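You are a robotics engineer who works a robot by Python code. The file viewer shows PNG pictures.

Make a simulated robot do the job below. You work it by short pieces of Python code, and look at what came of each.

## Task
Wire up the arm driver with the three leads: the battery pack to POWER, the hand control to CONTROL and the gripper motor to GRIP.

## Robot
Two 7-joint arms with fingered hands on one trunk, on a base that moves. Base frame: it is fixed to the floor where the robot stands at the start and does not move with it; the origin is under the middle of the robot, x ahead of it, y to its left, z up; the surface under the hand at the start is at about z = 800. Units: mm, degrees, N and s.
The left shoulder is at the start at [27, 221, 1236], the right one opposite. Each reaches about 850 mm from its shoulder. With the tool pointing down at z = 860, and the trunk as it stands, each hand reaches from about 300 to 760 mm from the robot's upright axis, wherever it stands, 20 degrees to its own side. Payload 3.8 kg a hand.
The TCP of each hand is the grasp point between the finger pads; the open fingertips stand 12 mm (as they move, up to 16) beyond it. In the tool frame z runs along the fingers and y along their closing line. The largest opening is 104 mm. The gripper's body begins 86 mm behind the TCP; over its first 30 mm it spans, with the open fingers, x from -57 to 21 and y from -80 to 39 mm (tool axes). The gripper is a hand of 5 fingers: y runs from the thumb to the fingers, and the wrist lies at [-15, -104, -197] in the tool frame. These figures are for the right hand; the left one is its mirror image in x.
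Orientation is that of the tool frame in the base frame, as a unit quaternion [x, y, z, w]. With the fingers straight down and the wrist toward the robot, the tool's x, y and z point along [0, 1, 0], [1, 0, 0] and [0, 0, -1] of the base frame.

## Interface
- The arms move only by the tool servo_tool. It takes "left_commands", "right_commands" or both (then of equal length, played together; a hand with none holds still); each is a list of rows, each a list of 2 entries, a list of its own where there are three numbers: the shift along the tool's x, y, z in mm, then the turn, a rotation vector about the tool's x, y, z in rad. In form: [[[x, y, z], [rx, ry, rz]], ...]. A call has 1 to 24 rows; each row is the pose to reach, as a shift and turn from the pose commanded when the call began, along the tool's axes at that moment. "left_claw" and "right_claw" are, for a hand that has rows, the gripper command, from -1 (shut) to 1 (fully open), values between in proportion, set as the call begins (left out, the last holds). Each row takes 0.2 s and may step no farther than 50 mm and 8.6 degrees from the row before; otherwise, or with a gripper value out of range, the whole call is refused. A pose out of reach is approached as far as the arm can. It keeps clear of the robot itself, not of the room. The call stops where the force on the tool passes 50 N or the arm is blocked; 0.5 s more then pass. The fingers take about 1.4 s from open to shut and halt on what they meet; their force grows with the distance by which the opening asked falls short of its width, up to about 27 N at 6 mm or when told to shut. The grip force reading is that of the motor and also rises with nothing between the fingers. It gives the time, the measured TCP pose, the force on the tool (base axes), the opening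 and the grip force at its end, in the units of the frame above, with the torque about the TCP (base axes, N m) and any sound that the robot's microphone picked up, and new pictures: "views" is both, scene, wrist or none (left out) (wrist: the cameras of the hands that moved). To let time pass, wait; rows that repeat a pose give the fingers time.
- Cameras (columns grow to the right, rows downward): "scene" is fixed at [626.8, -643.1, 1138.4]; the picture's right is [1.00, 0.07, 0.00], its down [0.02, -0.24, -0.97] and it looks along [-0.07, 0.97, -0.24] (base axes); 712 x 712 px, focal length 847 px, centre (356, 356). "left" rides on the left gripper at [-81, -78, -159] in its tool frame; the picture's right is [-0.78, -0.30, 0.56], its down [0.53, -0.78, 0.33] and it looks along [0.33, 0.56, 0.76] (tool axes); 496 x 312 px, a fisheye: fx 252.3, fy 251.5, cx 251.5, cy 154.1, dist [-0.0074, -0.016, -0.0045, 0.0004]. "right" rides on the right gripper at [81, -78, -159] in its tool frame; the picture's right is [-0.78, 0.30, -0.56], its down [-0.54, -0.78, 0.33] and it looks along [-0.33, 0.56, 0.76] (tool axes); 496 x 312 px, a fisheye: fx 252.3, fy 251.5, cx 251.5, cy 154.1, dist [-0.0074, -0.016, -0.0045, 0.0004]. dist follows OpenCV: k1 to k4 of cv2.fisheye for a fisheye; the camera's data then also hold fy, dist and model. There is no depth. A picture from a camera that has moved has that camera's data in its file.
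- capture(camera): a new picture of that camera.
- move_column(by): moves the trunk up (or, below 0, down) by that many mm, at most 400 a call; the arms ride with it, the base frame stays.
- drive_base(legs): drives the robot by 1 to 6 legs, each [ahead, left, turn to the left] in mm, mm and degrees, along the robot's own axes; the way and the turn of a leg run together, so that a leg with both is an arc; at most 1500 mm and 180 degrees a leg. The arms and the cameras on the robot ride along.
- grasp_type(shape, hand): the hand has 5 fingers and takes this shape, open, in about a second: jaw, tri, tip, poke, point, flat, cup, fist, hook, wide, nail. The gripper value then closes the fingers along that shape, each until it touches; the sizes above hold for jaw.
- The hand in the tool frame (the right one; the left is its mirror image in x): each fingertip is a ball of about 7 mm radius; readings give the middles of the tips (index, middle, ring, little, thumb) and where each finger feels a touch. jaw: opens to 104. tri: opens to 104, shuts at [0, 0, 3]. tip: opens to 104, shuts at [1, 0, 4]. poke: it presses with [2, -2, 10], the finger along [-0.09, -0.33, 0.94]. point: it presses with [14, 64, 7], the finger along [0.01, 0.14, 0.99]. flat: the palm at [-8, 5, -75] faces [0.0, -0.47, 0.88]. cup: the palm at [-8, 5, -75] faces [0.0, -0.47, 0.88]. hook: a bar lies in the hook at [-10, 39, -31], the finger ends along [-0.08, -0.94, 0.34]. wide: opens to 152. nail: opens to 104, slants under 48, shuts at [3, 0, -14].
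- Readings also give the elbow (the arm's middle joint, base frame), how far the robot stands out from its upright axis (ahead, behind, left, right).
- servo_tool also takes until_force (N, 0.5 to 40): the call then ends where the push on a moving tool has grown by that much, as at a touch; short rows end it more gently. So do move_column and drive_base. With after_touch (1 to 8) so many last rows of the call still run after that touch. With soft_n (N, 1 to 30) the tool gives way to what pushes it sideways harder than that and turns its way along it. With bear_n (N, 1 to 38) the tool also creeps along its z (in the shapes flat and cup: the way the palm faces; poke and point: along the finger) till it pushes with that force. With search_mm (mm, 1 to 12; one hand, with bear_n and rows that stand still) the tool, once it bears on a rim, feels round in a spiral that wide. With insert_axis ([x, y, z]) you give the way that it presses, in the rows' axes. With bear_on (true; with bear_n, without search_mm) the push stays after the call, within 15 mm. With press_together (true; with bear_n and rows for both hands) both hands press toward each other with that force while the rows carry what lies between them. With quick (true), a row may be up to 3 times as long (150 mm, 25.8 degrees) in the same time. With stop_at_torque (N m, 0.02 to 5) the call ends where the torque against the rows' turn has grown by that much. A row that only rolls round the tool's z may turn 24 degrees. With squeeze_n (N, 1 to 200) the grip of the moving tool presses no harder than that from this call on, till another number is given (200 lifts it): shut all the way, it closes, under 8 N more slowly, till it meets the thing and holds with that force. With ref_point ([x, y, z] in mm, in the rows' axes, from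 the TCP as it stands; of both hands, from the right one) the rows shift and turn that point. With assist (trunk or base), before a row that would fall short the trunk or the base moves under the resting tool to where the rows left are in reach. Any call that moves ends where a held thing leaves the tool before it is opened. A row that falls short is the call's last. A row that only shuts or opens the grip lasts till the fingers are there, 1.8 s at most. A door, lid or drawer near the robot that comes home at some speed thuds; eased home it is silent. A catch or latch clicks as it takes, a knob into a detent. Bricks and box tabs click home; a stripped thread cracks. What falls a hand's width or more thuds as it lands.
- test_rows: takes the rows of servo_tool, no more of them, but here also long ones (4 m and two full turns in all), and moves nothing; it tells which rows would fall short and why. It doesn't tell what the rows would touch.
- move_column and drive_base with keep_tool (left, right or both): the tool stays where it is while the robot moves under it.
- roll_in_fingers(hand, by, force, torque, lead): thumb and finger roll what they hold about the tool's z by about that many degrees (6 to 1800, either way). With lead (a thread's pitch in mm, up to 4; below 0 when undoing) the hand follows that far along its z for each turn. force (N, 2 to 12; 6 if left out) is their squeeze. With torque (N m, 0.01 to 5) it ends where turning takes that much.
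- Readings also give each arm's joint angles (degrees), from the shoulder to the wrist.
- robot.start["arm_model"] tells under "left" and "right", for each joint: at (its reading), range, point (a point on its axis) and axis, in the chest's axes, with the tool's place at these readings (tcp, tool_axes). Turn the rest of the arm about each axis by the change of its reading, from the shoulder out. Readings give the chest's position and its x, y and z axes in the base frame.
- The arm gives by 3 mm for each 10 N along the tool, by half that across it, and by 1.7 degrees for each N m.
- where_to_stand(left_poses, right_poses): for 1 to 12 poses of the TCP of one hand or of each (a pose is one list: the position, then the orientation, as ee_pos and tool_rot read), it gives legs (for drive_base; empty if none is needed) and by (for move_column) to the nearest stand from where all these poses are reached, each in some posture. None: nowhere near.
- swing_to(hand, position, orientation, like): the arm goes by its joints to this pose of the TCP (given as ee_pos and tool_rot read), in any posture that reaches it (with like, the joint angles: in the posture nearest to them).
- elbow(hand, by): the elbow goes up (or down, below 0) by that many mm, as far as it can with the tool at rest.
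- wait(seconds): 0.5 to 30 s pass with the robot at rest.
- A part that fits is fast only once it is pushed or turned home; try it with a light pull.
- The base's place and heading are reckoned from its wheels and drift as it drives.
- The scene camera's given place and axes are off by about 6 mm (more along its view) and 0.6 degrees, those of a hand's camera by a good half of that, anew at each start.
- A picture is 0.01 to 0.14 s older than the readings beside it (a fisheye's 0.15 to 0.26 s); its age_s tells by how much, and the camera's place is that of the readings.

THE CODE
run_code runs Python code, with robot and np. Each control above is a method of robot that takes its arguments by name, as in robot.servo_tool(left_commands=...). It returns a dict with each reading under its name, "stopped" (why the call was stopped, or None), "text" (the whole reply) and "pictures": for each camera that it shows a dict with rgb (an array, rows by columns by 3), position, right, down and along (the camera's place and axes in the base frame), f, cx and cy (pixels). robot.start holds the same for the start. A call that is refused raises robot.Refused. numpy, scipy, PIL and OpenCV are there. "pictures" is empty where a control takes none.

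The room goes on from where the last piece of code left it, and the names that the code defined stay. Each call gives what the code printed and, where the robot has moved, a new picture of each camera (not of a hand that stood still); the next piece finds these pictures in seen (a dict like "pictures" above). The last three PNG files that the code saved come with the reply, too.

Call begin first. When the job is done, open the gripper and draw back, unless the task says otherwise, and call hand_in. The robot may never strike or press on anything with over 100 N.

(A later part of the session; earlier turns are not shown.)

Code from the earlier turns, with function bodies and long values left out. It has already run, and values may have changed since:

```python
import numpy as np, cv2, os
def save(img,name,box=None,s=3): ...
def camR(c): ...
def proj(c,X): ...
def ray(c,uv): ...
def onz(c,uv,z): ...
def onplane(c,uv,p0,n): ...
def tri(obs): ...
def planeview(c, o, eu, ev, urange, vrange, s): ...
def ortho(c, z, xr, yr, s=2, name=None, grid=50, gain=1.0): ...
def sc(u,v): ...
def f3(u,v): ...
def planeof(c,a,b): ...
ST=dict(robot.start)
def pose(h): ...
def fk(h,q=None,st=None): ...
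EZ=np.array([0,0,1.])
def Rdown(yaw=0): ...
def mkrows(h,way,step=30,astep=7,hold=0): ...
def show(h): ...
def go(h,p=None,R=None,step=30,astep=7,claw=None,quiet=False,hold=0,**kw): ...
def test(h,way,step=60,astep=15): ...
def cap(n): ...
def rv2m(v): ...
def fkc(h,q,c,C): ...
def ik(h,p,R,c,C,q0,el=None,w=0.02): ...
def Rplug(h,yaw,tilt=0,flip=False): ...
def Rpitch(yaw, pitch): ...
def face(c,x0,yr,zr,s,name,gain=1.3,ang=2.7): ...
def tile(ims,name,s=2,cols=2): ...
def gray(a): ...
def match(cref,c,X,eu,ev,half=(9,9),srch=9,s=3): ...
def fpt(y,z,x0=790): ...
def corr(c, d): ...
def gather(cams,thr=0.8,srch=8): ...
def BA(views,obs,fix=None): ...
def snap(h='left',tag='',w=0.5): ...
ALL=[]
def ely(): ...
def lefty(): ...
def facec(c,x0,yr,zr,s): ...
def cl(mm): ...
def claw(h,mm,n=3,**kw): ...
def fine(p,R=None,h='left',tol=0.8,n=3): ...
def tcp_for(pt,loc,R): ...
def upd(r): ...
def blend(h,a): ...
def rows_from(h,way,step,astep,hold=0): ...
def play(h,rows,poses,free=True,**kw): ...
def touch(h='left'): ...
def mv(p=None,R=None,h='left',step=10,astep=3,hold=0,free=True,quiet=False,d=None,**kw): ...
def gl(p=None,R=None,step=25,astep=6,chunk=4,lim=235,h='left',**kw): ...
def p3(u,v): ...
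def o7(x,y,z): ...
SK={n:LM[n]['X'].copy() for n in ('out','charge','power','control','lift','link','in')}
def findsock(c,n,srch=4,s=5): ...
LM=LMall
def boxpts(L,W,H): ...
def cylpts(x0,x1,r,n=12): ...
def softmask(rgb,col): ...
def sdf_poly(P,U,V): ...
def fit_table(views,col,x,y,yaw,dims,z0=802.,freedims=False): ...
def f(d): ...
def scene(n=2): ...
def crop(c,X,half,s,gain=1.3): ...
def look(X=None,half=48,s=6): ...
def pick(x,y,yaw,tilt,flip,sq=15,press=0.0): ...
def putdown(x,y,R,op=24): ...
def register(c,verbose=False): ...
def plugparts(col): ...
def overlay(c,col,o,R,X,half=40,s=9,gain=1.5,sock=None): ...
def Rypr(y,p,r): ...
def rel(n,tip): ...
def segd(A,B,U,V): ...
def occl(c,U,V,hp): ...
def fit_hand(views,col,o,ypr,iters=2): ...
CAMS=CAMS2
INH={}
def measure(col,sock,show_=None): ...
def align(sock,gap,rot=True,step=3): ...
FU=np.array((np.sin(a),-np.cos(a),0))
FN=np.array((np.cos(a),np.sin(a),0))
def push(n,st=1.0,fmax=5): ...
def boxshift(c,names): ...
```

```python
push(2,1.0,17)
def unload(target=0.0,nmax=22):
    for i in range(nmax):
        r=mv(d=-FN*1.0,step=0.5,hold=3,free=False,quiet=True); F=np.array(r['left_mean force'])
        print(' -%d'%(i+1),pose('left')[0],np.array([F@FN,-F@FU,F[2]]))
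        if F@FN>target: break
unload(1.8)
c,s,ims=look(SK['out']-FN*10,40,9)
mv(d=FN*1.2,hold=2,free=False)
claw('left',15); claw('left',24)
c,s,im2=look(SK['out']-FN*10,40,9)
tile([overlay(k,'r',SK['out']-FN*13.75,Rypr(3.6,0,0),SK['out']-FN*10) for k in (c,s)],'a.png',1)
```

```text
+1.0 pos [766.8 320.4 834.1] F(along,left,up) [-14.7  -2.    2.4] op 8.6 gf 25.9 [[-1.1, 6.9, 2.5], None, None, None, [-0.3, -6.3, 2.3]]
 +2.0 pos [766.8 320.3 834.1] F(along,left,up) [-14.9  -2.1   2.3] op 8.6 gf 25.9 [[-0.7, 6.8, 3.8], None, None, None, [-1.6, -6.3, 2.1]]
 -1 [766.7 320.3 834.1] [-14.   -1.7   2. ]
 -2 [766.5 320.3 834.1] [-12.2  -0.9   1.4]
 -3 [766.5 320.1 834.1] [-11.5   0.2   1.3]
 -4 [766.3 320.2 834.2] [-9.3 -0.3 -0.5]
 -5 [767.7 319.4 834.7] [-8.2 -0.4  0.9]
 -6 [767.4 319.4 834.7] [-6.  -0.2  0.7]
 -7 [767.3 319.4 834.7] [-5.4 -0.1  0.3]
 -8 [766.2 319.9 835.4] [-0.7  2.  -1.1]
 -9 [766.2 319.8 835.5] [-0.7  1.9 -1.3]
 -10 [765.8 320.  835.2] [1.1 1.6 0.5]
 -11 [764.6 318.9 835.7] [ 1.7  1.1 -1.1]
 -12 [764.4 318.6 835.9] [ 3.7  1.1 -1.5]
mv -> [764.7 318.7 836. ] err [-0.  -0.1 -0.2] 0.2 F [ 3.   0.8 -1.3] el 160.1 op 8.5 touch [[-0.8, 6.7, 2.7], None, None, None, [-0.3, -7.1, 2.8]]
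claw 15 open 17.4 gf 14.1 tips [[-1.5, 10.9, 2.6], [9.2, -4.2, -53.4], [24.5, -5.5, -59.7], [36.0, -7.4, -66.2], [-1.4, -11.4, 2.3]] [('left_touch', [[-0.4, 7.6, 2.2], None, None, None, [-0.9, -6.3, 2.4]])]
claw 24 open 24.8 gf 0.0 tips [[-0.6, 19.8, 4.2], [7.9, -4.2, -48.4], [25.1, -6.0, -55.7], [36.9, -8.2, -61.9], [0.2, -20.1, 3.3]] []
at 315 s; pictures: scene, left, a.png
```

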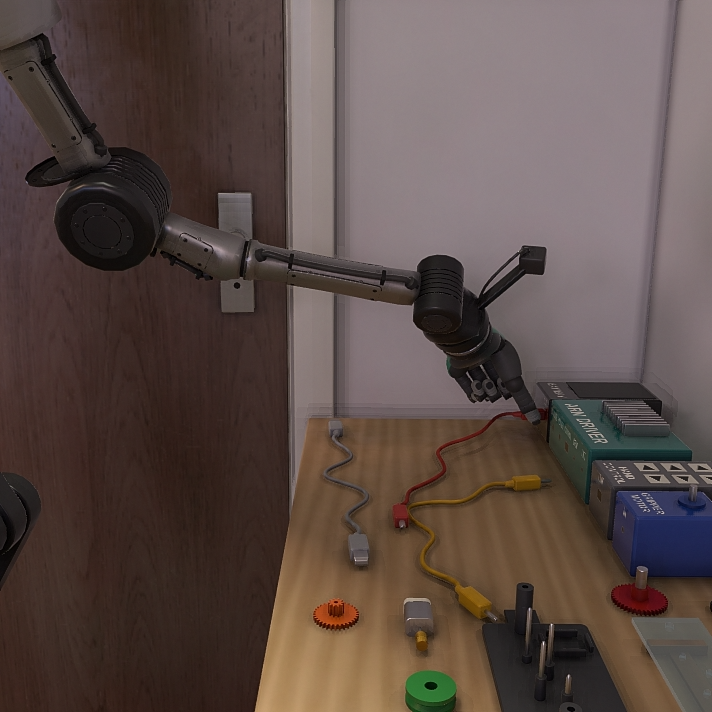

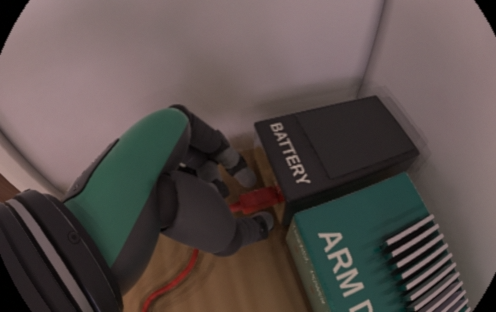

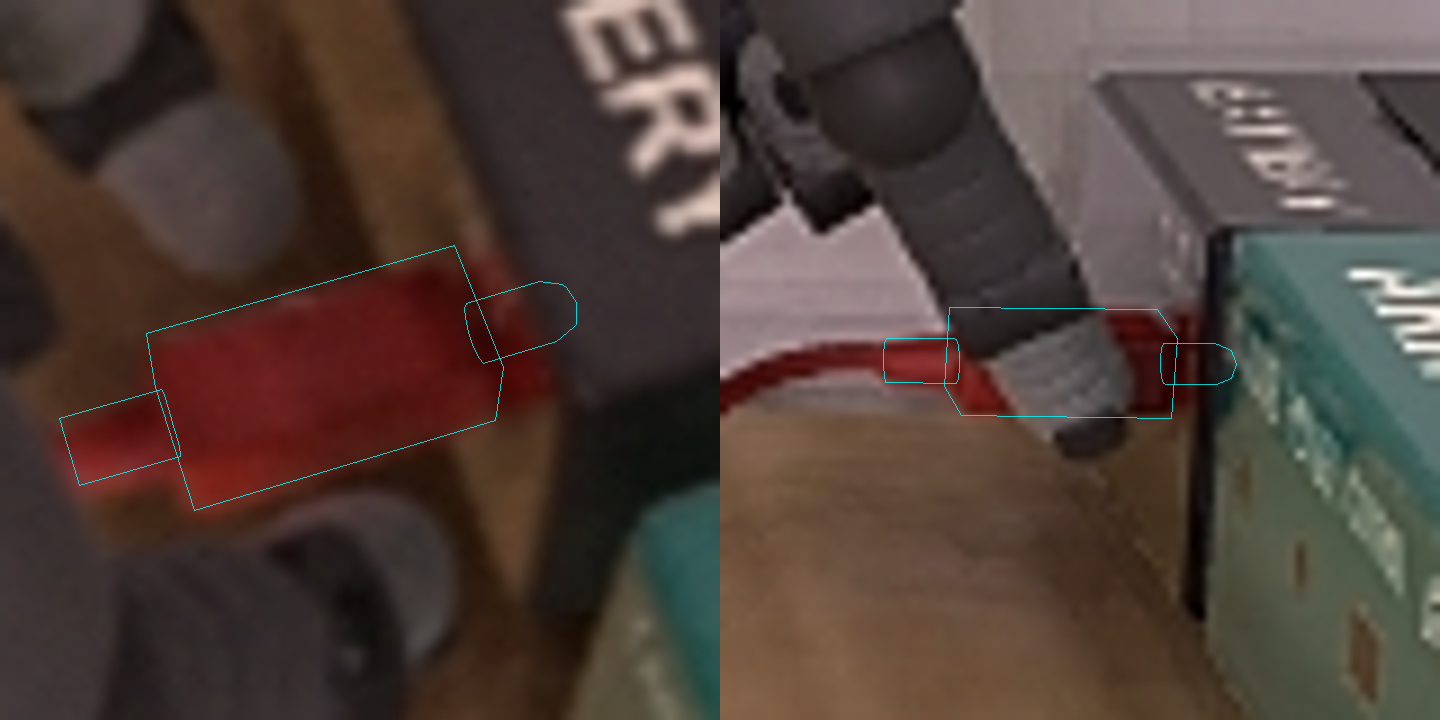

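```python
blend('left',0.5)
mv(d=-FN*6+EZ*30,step=5,until_force=3)
gl((720,280,900),None,chunk=3,lim=215)
gl((660,160,890),Rplug('left',-60,20),chunk=3,lim=215)
gl((625,110,860),Rplug('left',-85,20),chunk=3,lim=215)
c=snap(); s=scene(); ortho(c,811,(560,690),(0,150),6,'a.png',grid=10,gain=1.2)
print(onz(s,(401,514),808))
save(s['rgb'],'b.png',(330,380,650,650),4)
```

```text
mv -> [757.6 317.1 865.7] err [-0.6 -1.4 -0.3] 0.1 F [-0.5  0.  -0.5] el 167.6 op 24.6 touch None
left p [720.8 280.8 899.3] elb [ 275.3  165.2 1065.8] q [  0.9  23.8  -0.5  93.  -19.5 -69.6 114. ] F [0.2 0.2 0. ] open 24.6 gf 0.0
   err [ 0.8  0.8 -0.7] 0.09 leftmost 325 touch None
   elbow lowered 223.0 -> 160.2
   elbow lowered 224.4 -> 168.0
left p [660.4 160.2 890.1] elb [ 198.4  168.  1068.5] q [-15.4  22.8   8.7 109.3  20.1 -54.   37.6] F [-0.4 -0.6  0.2] open 24.7 gf 0.0
   err [0.4 0.2 0.1] 0.08 leftmost 246 touch None
left p [625.3 110.4 860.6] elb [ 190.6  212.9 1097.3] q [-19.5  34.5   1.2 106.5  43.2 -44.   15.3] F [-0.4  0.6 -0.3] open 24.7 gf 0.0
   err [0.3 0.4 0.6] 0.08 leftmost 282 touch None
[617.4  73.1 808. ]
at 326 s; pictures: scene, left, a.png, b.png
```

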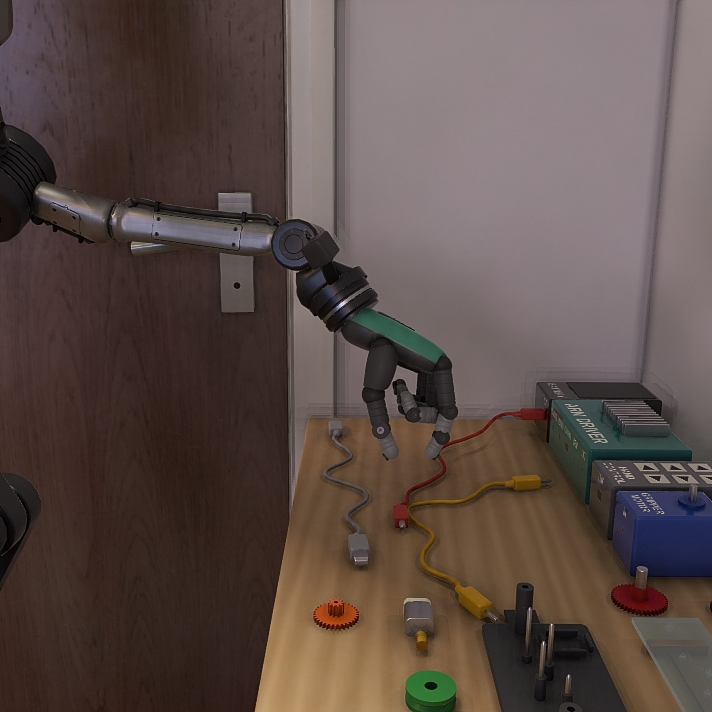

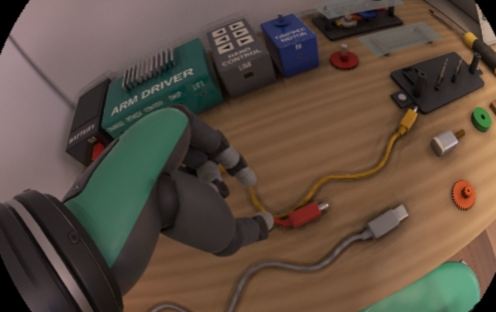

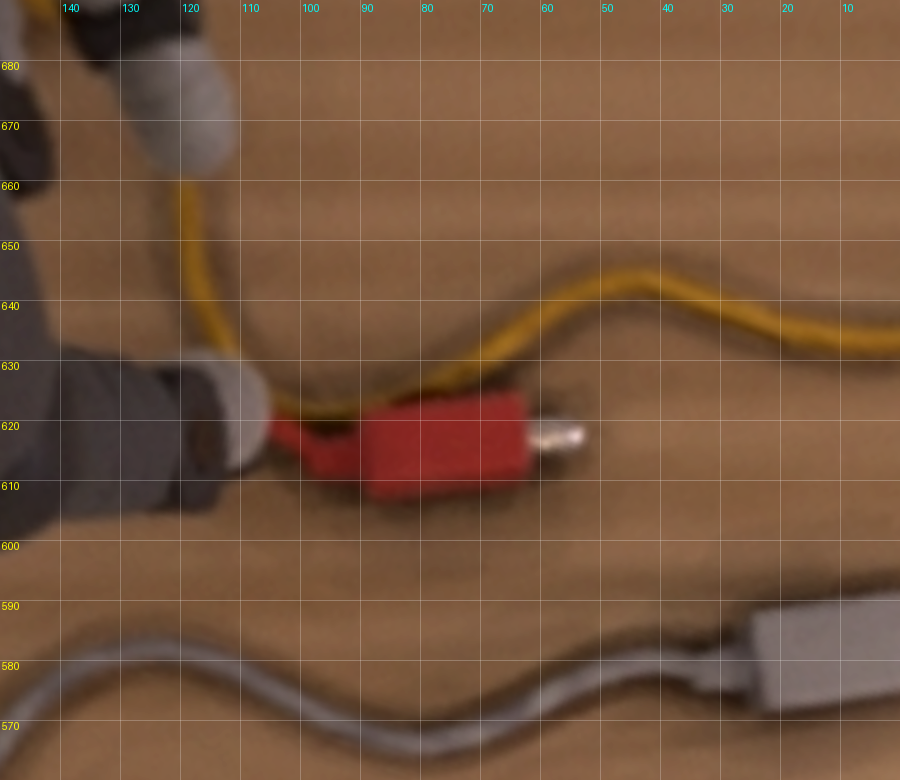

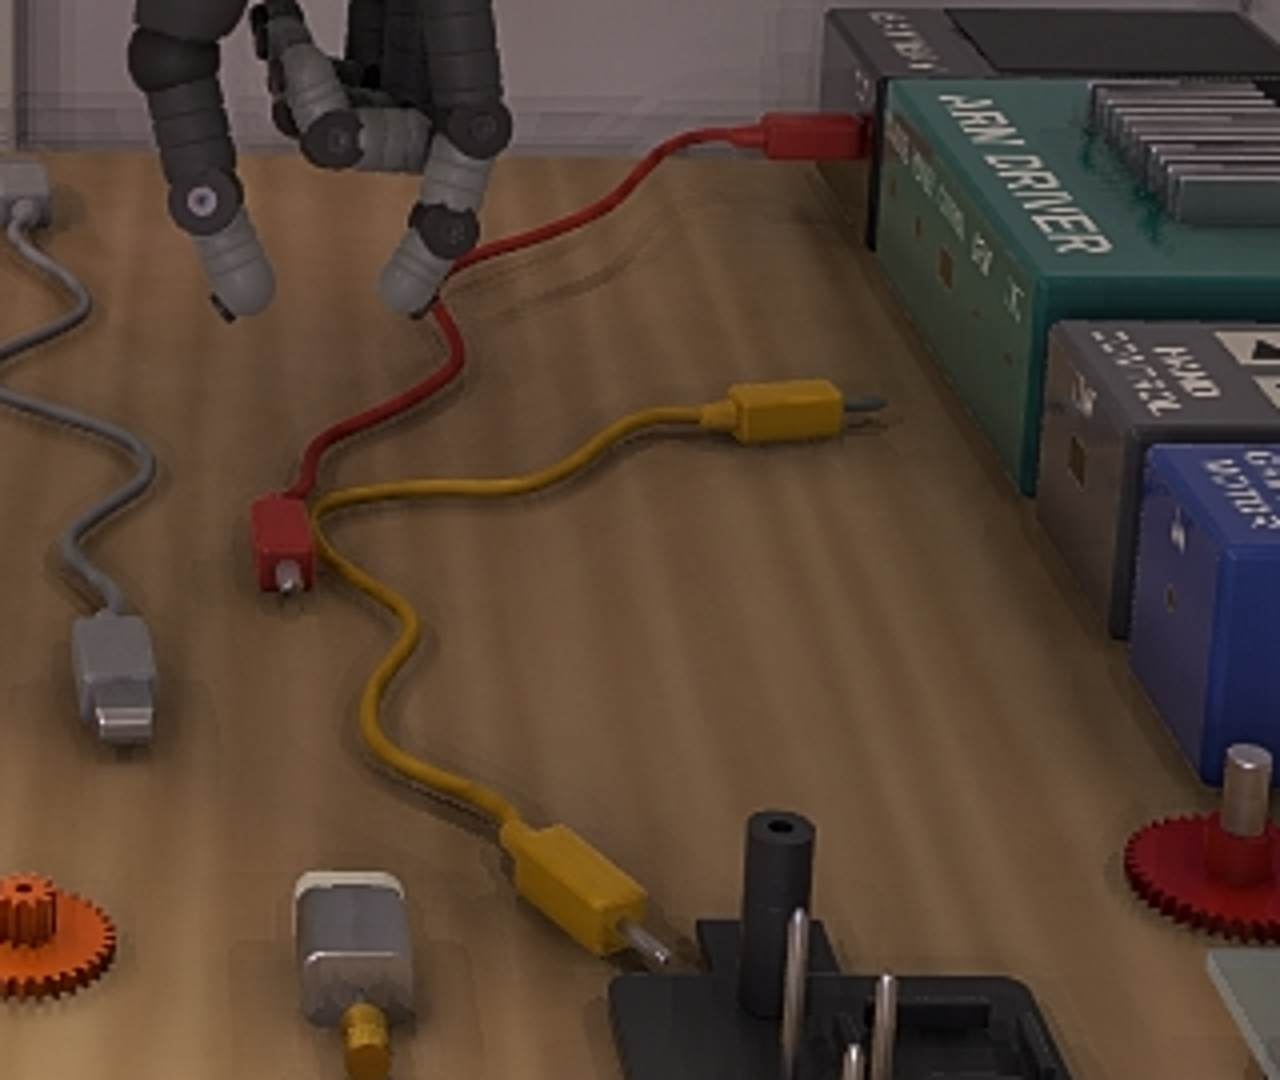

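```python
x,rms=fit_table([c,s],'r',617.5,75.5,-85,(27,11,10),z0=800.8); print(x,rms)
upd(robot.elbow(hand='left',by=-40)); claw('left',21)
gl((618,79,835),Rplug('left',-85,33),chunk=2,lim=210)
pick(617.2,78,-85,33,False,sq=18)
c,s,ims=look()
mv(d=(-4,0,15),step=3,hold=1)
c,s,im2=look(); print(ST['left_grasp_force'])
tile(ims+im2,'a.png',1)
```

```text
[617.   76.5 -84.4] 0.2963966313214646
claw 21 open 19.8 gf 0.0 tips [[-0.1, 17.4, 4.1], [8.0, -4.2, -47.7], [25.1, -6.3, -56.1], [36.1, -8.1, -61.8], [-0.7, -18.1, 2.6]] []
left p [618.9  78.6 833.4] elb [ 187.   116.9 1053.6] q [-16.7  12.8  13.4  97.9  55.8 -51.5 -11.2] F [0.2 0.4 0.6] open 19.0 gf 0.1
   err [ 0.9 -0.4 -1.6] 0.33 leftmost 250 touch None
mv -> [616.3  78.8 824.7] err [-1.3 -0.5 -2. ] 0.4 F [ 0.1 -1.  -1. ] el 115.2 op 19.0 touch None
mv -> [615.9  78.7 819.1] err [-1.7 -0.6 -0.6] 0.4 F [-0.1  0.1  0.1] el 115.3 op 19.0 touch None
STOPPED: stopped in row 10 (left hand): the force on the tool changed by as much as was asked; the commanded pose now lies on the row's line, as far along as the tool got
mv -> [619.   79.9 812.8] err [1.4 0.6 5.1] 0.5 F [0.4 0.  0.5] el 119.3 op 18.6 touch [None, None, None, None, [5.1, -19.8, 11.3]]
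tips [[636.5, 79.1, 809.3], [601.1, 76.3, 811.1]]
claw None open 3.2 gf 8.2 tips [[-0.8, 11.6, 4.2], [7.9, -3.6, -56.6], [24.8, -6.8, -63.4], [35.1, -8.0, -69.0], [0.1, -12.2, 3.8]] [('left_touch', [[-0.7, 6.6, 5.0], None, None, None, [-0.3, -6.8, 3.8]])]
mv -> [613.6  78.4 828.2] err [-1.4 -1.5  0.4] 0.4 F [-0.3  0.3 -0.3] el 119.3 op 3.2 touch [[-1.2, 6.3, 4.9], None, None, None, [0.3, -6.3, 4.2]]
7.6
at 338 s; pictures: scene, left, a.png
```

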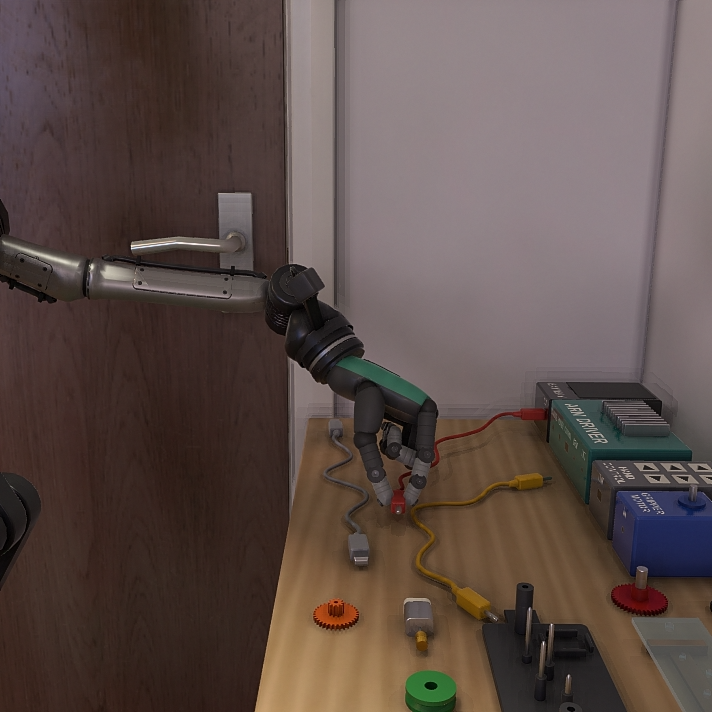

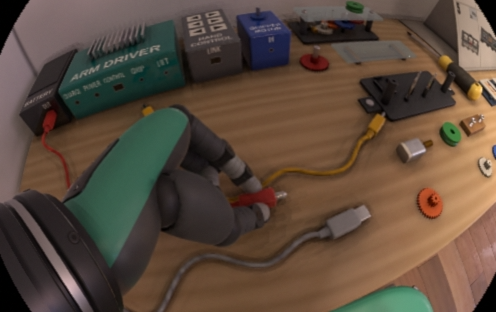

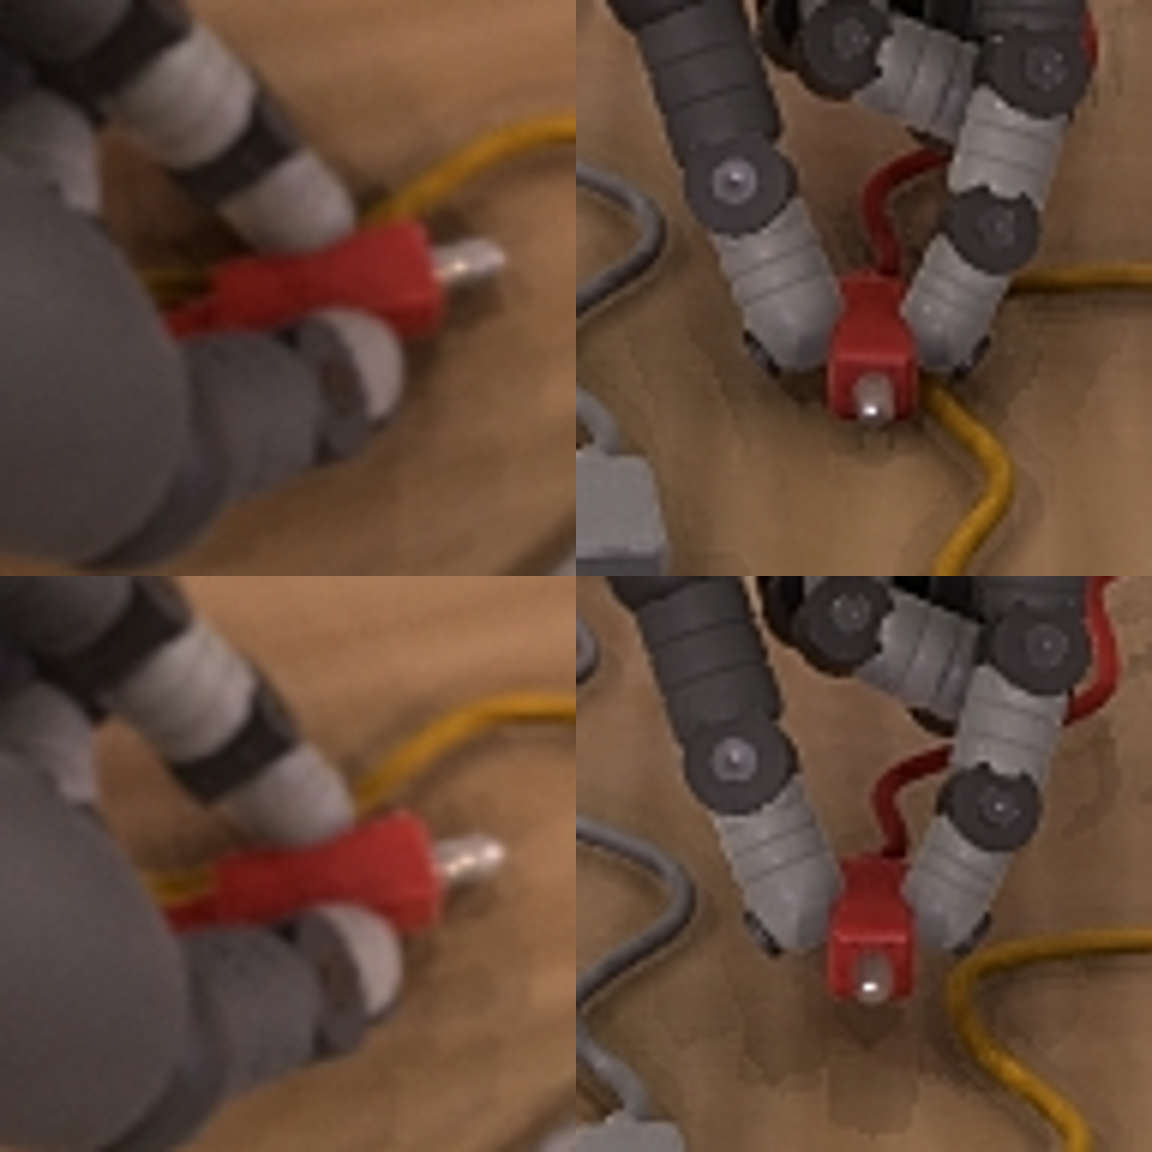

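```python
gl((625,110,845),Rplug('left',-72,33),step=12,astep=5,lim=215)
gl((680,175,848),Rplug('left',-35,33),step=12,astep=5,lim=215)
Ri=Rplug('left',3.6,33)
gl(tcp_for(SK['power']-FN*42,[0,0,7.5],Ri),Ri,step=12,astep=5,lim=215)
claw('left',2,n=3,squeeze_n=26)
INH.update(o=np.array([0,0,7.5]),R=Ri.inv()*Rypr(3.6,0,0))
c,s,ims=measure('r','power')
align('power',7); c,s,im2=measure('r','power'); tile(ims+im2,'a.png',1)
```

```text
left p [624.2 110.8 844.1] elb [ 173.1  112.9 1056.1] q [-19.7  11.   15.9 102.3  46.8 -46.3   2.9] F [ 0.  -0.5 -0.1] open 3.2 gf 8.4
   err [-0.8  0.8 -0.9] 0.26 leftmost 248 touch [[-1.4, 7.0, 5.6], None, None, None, [-0.2, -6.0, 3.5]]
left p [680.1 174.2 847.4] elb [ 200.4   99.  1048.4] q [-14.1   8.3  11.7 100.5   0.1 -40.7  61.8] F [-0.3  0.7 -1. ] open 3.2 gf 7.7
   err [ 0.1 -0.8 -0.6] 0.18 leftmost 250 touch [[-1.1, 6.5, 4.9], None, None, None, [0.1, -6.0, 4.0]]
left p [740.9 237.7 836.7] elb [ 306.3  111.3 1051.5] q [  6.5  13.3  -1.8  78.7 -31.1 -62.1 117.5] F [ 0.9 -1.   0.3] open 3.2 gf 8.8
   err [-0.3 -1.   0.8] 0.19 leftmost 277 touch [[-0.5, 5.8, 4.7], None, None, None, [0.5, -6.3, 4.4]]
claw 2 open 2.1 gf 11.5 tips [[0.2, 11.1, 4.8], [8.6, -2.0, -58.3], [24.6, -3.9, -66.1], [36.9, -5.8, -71.5], [1.2, -10.6, 4.5]] [('left_touch', [[0.4, 7.3, 5.0], None, None, None, [1.4, -6.1, 4.6]])]
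centre [744.4 238.  828.5] ypr [-2.3 -0.1  4.2] tip [767.6 237.  828.5] rms 0.229 [0, 1, 0, 1]
   tip rel socket (along,left,up) [-19.9  -3.3  -1.2] in hand [1.4 0.3 8.7] gf 11.7 F [-0.27, -0.08, -0.16]
mv -> [753.  239.2 837.6] err [-0.8 -0.7  0.4] 0.2 F [ 0.1  0.1 -0. ] el 110.4 op 2.1 touch [[0.0, 6.2, 4.8], None, None, None, [0.5, -6.1, 4.5]]
centre [756.7 240.7 829.4] ypr [ 3.4 -0.8  7.4] tip [779.9 242.1 829.1] rms 0.225 [0, 1, 0]
   tip rel socket (along,left,up) [-7.2  0.9 -0.5] in hand [1.2 0.9 8.9] gf 11.8 F [0.01, 0.22, -0.29]
at 348 s; pictures: scene, left, a.png
```

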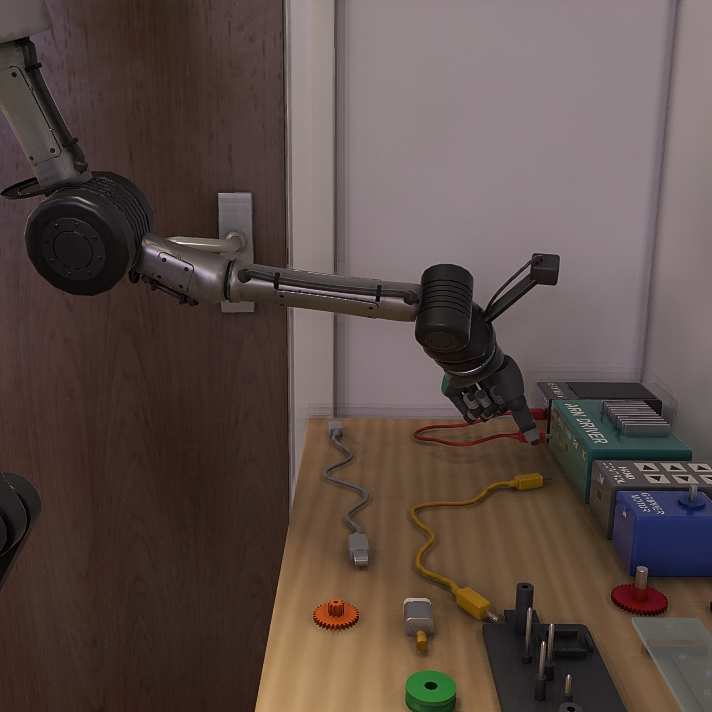

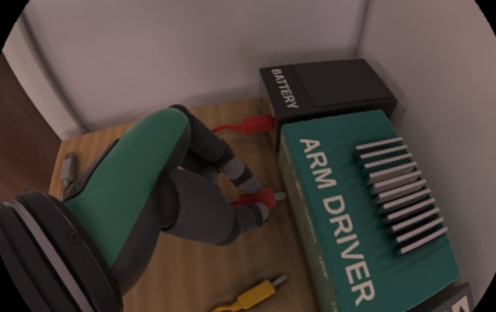

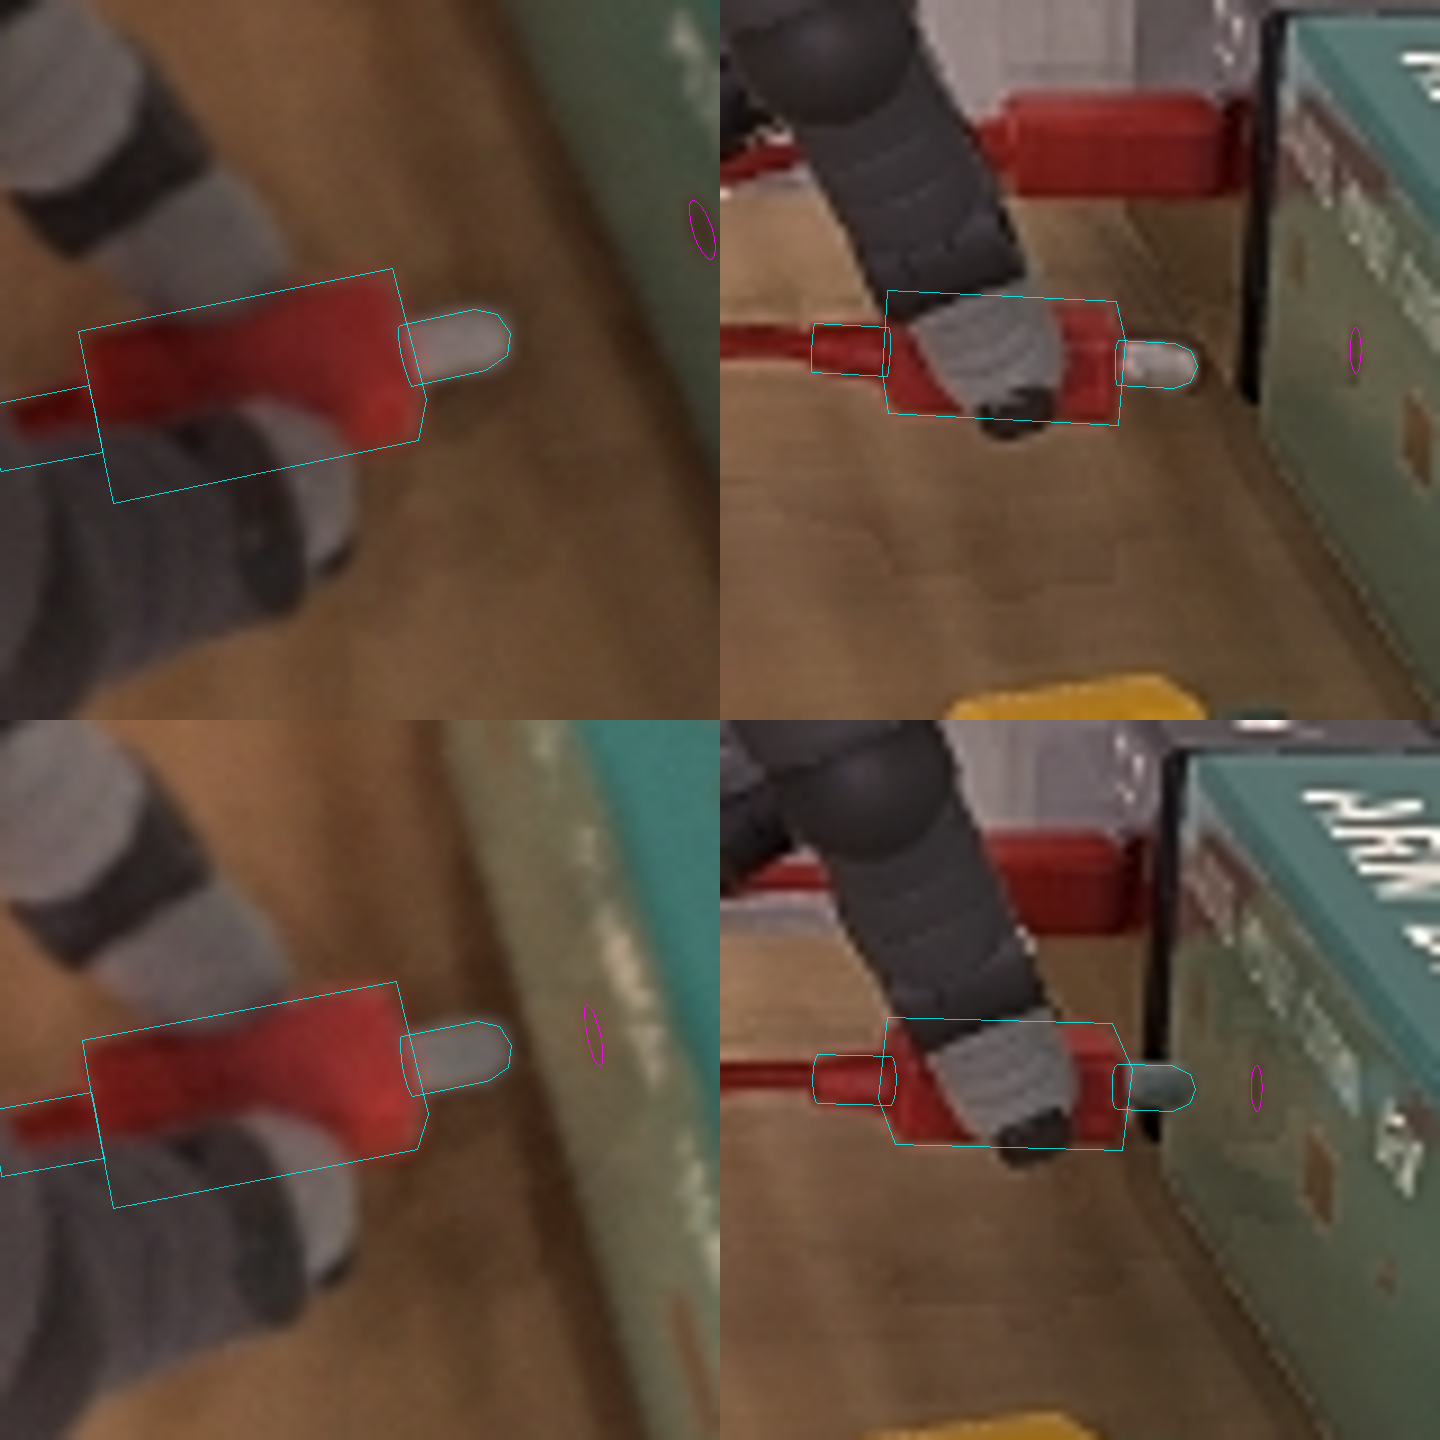

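```python
align('power',3,rot=False); c,s,ims=measure('r','power')
d=rel('power',INH['tip'])
mv(d=FU*d[1]*0.8-EZ*d[2]*0.8,hold=1,free=False)
push(8,1.0,4.5)
c,s,im2=measure('r','power'); tile(ims+im2,'a.png',1)
```

```text
mv -> [757.6 238.  837.9] err [-0.4 -1.2  0.2] 0.1 F [ 0.3 -0.  -0.2] el 111.2 op 2.1 touch [[-0.2, 7.2, 5.2], None, None, None, [-0.1, -6.2, 4.7]]
centre [761.3 239.8 830.2] ypr [4.2 1.5 8.1] tip [784.5 241.5 830.9] rms 0.235 [0, 1, 0, 1]
   tip rel socket (along,left,up) [-2.7  0.   1.2] in hand [0.7 1.1 8.6] gf 11.6 F [0.42, 0.09, -0.58]
mv -> [757.6 239.  836.7] err [-0.4 -0.2  0. ] 0.2 F [ 0.1 -0.2  0.4] el 111.2 op 2.1 touch [[0.5, 7.2, 4.9], None, None, None, [-0.1, -6.2, 3.7]]
 +1.0 pos [757.8 240.6 836.6] F(along,left,up) [-0.2 -0.1 -0.2] op 2.1 gf 11.6 [[-0.5, 6.8, 5.5], None, None, None, [-0.1, -6.5, 4.3]]
 +2.0 pos [759.9 239.9 837.8] F(along,left,up) [ 0.  -0.2 -0.2] op 2.1 gf 11.7 [[-0.2, 7.2, 4.3], None, None, None, [-0.2, -6.2, 4.4]]
 +3.0 pos [759.9 239.8 837.8] F(along,left,up) [-0.1  0.1  0.1] op 2.1 gf 12.0 [[-1.6, 7.3, 4.8], None, None, None, [0.0, -6.4, 3.6]]
 +4.0 pos [761.6 240.  837.4] F(along,left,up) [-1.  -0.2  0. ] op 2.0 gf 11.9 [[0.0, 7.3, 4.3], None, None, None, [0.0, -5.6, 4.0]]
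 +5.0 pos [761.7 240.  837.4] F(along,left,up) [-1.4 -0.3  0.2] op 2.0 gf 11.6 [[-1.4, 7.7, 4.9], None, None, None, [-0.5, -5.4, 5.3]]
 +6.0 pos [764.1 238.9 837.1] F(along,left,up) [-1.8  0.   0.4] op 2.5 gf 12.3 [[-0.3, 6.6, 5.0], None, None, None, [1.2, -5.8, 4.0]]
 +7.0 pos [764.2 239.1 837.1] F(along,left,up) [-2.6  0.3  0.3] op 2.5 gf 26.3 [[-1.5, 7.1, 4.0], None, None, None, [1.0, -6.2, 3.1]]
 +8.0 pos [764.3 240.3 837.8] F(along,left,up) [-3.3  0.5  0.4] op 1.6 gf 25.8 [[0.1, 7.4, 4.3], None, None, None, [0.4, -5.8, 2.5]]
centre [766.7 240.7 830.1] ypr [-1.3  1.8  8.9] tip [789.9 240.2 830.8] rms 0.222 [0, 0]
   tip rel socket (along,left,up) [ 2.6 -1.6  1.2] in hand [2.2 0.  7.8] gf 25.8 F [-3.65, 0.34, 0.1]
at 360 s; pictures: scene, left, a.png
```

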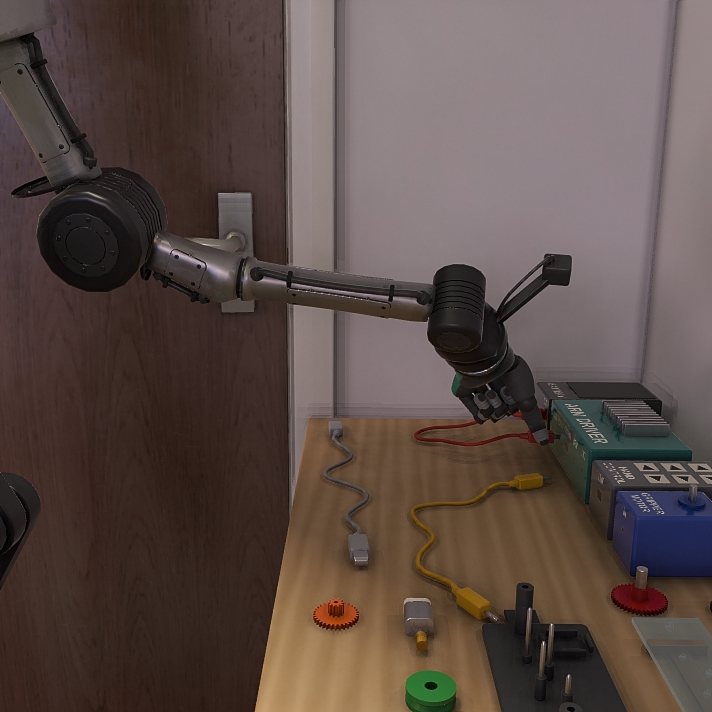

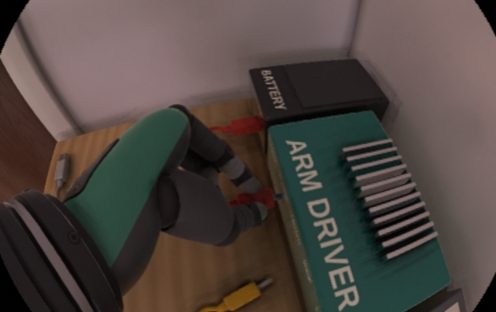

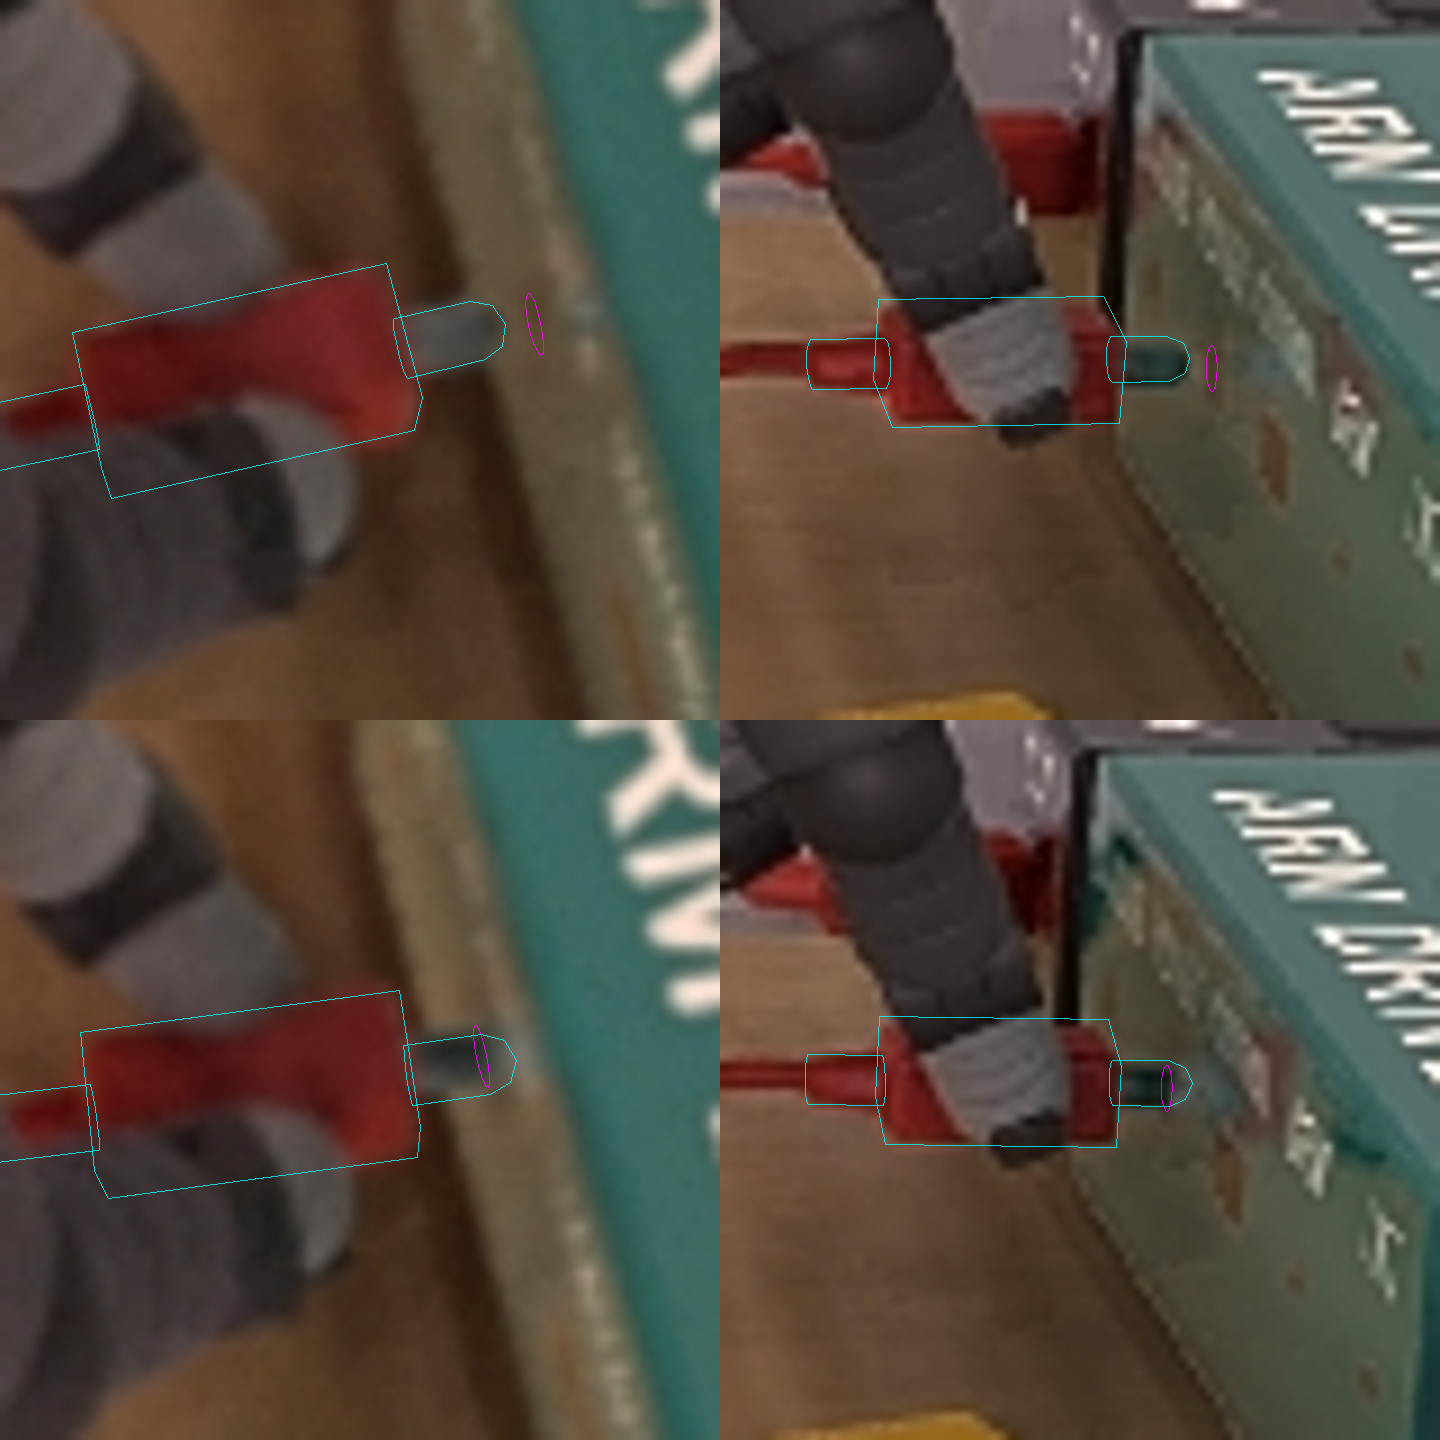

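```python
push(15,1.0,14)
c,s,ims=look(SK['power']-FN*10,40,9)
def seatview(c,s,col,n,name='a.png'):
    tile([overlay(k,col,SK[n]-FN*13.75,Rypr(3.6,0,0),SK[n]-FN*10) for k in (register(c),s)],name,1)
seatview(c,s,'r','power')
```

```text
+1.0 pos [765.  240.1 837.7] F(along,left,up) [-4.1 -0.4  0.2] op 1.6 gf 26.0 [[0.0, 7.3, 3.5], None, None, None, [1.0, -6.0, 3.2]]
 +2.0 pos [765.3 240.1 837.8] F(along,left,up) [-5.2  0.1  0.7] op 1.6 gf 26.3 [[0.0, 6.8, 3.8], None, None, None, [1.3, -5.6, 3.0]]
 +3.0 pos [766.2 240.3 838.7] F(along,left,up) [-6.3 -0.3  1. ] op 1.6 gf 26.1 [[0.3, 7.2, 4.7], None, None, None, [1.7, -5.5, 2.9]]
 +4.0 pos [766.5 240.2 838.7] F(along,left,up) [-7.  -0.3  0.7] op 1.6 gf 26.4 [[-0.1, 6.7, 4.0], None, None, None, [1.1, -6.4, 2.5]]
 +5.0 pos [766.9 240.6 838.8] F(along,left,up) [-8.2 -0.3  1.2] op 1.6 gf 25.8 [[-0.4, 7.1, 3.0], None, None, None, [0.6, -6.2, 2.6]]
 +6.0 pos [767.3 241.1 838.9] F(along,left,up) [-9.7 -0.6  1.3] op 1.6 gf 26.2 [[0.3, 7.0, 3.5], None, None, None, [0.7, -5.9, 2.8]]
 +7.0 pos [767.4 240.8 838.9] F(along,left,up) [-9.2 -0.7  1.3] op 1.6 gf 25.7 [[0.5, 6.6, 3.2], None, None, None, [0.6, -5.9, 3.6]]
 +8.0 pos [768.8 239.6 837.6] F(along,left,up) [-9.4 -0.4  0.6] op 1.6 gf 26.3 [[0.0, 8.2, 4.1], None, None, None, [-0.5, -6.5, 2.6]]
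  >> heard: snap
 +9.0 pos [770.8 240.4 837.4] F(along,left,up) [-8.  -0.6  1.2] op 1.6 gf 25.8 [[0.3, 6.8, 3.9], None, None, None, [0.1, -6.1, 2.5]]
 +10.0 pos [770.9 239.2 837. ] F(along,left,up) [-8.3 -1.6  1.3] op 1.6 gf 26.1 [[1.1, 7.2, 4.1], None, None, None, [-0.7, -6.1, 3.0]]
 +11.0 pos [771.3 239.4 836.8] F(along,left,up) [-11.1  -2.5   1.3] op 1.6 gf 26.4 [[0.3, 7.1, 3.8], None, None, None, [1.3, -6.0, 3.5]]
 +12.0 pos [771.4 239.3 836.8] F(along,left,up) [-11.6  -1.2   1.5] op 1.6 gf 25.5 [[-0.5, 6.7, 4.8], None, None, None, [1.1, -5.2, 2.4]]
 +13.0 pos [772.4 240.1 837.5] F(along,left,up) [-13.7  -1.7   0.2] op 1.6 gf 26.3 [[0.0, 7.2, 4.6], None, None, None, [1.5, -5.3, 3.2]]
 +14.0 pos [772.7 240.  837.4] F(along,left,up) [-15.2  -1.5   1.8] op 1.6 gf 26.2 [[-0.3, 6.7, 4.3], None, None, None, [0.3, -6.4, 3.4]]
at 376 s; pictures: scene, left, a.png
```

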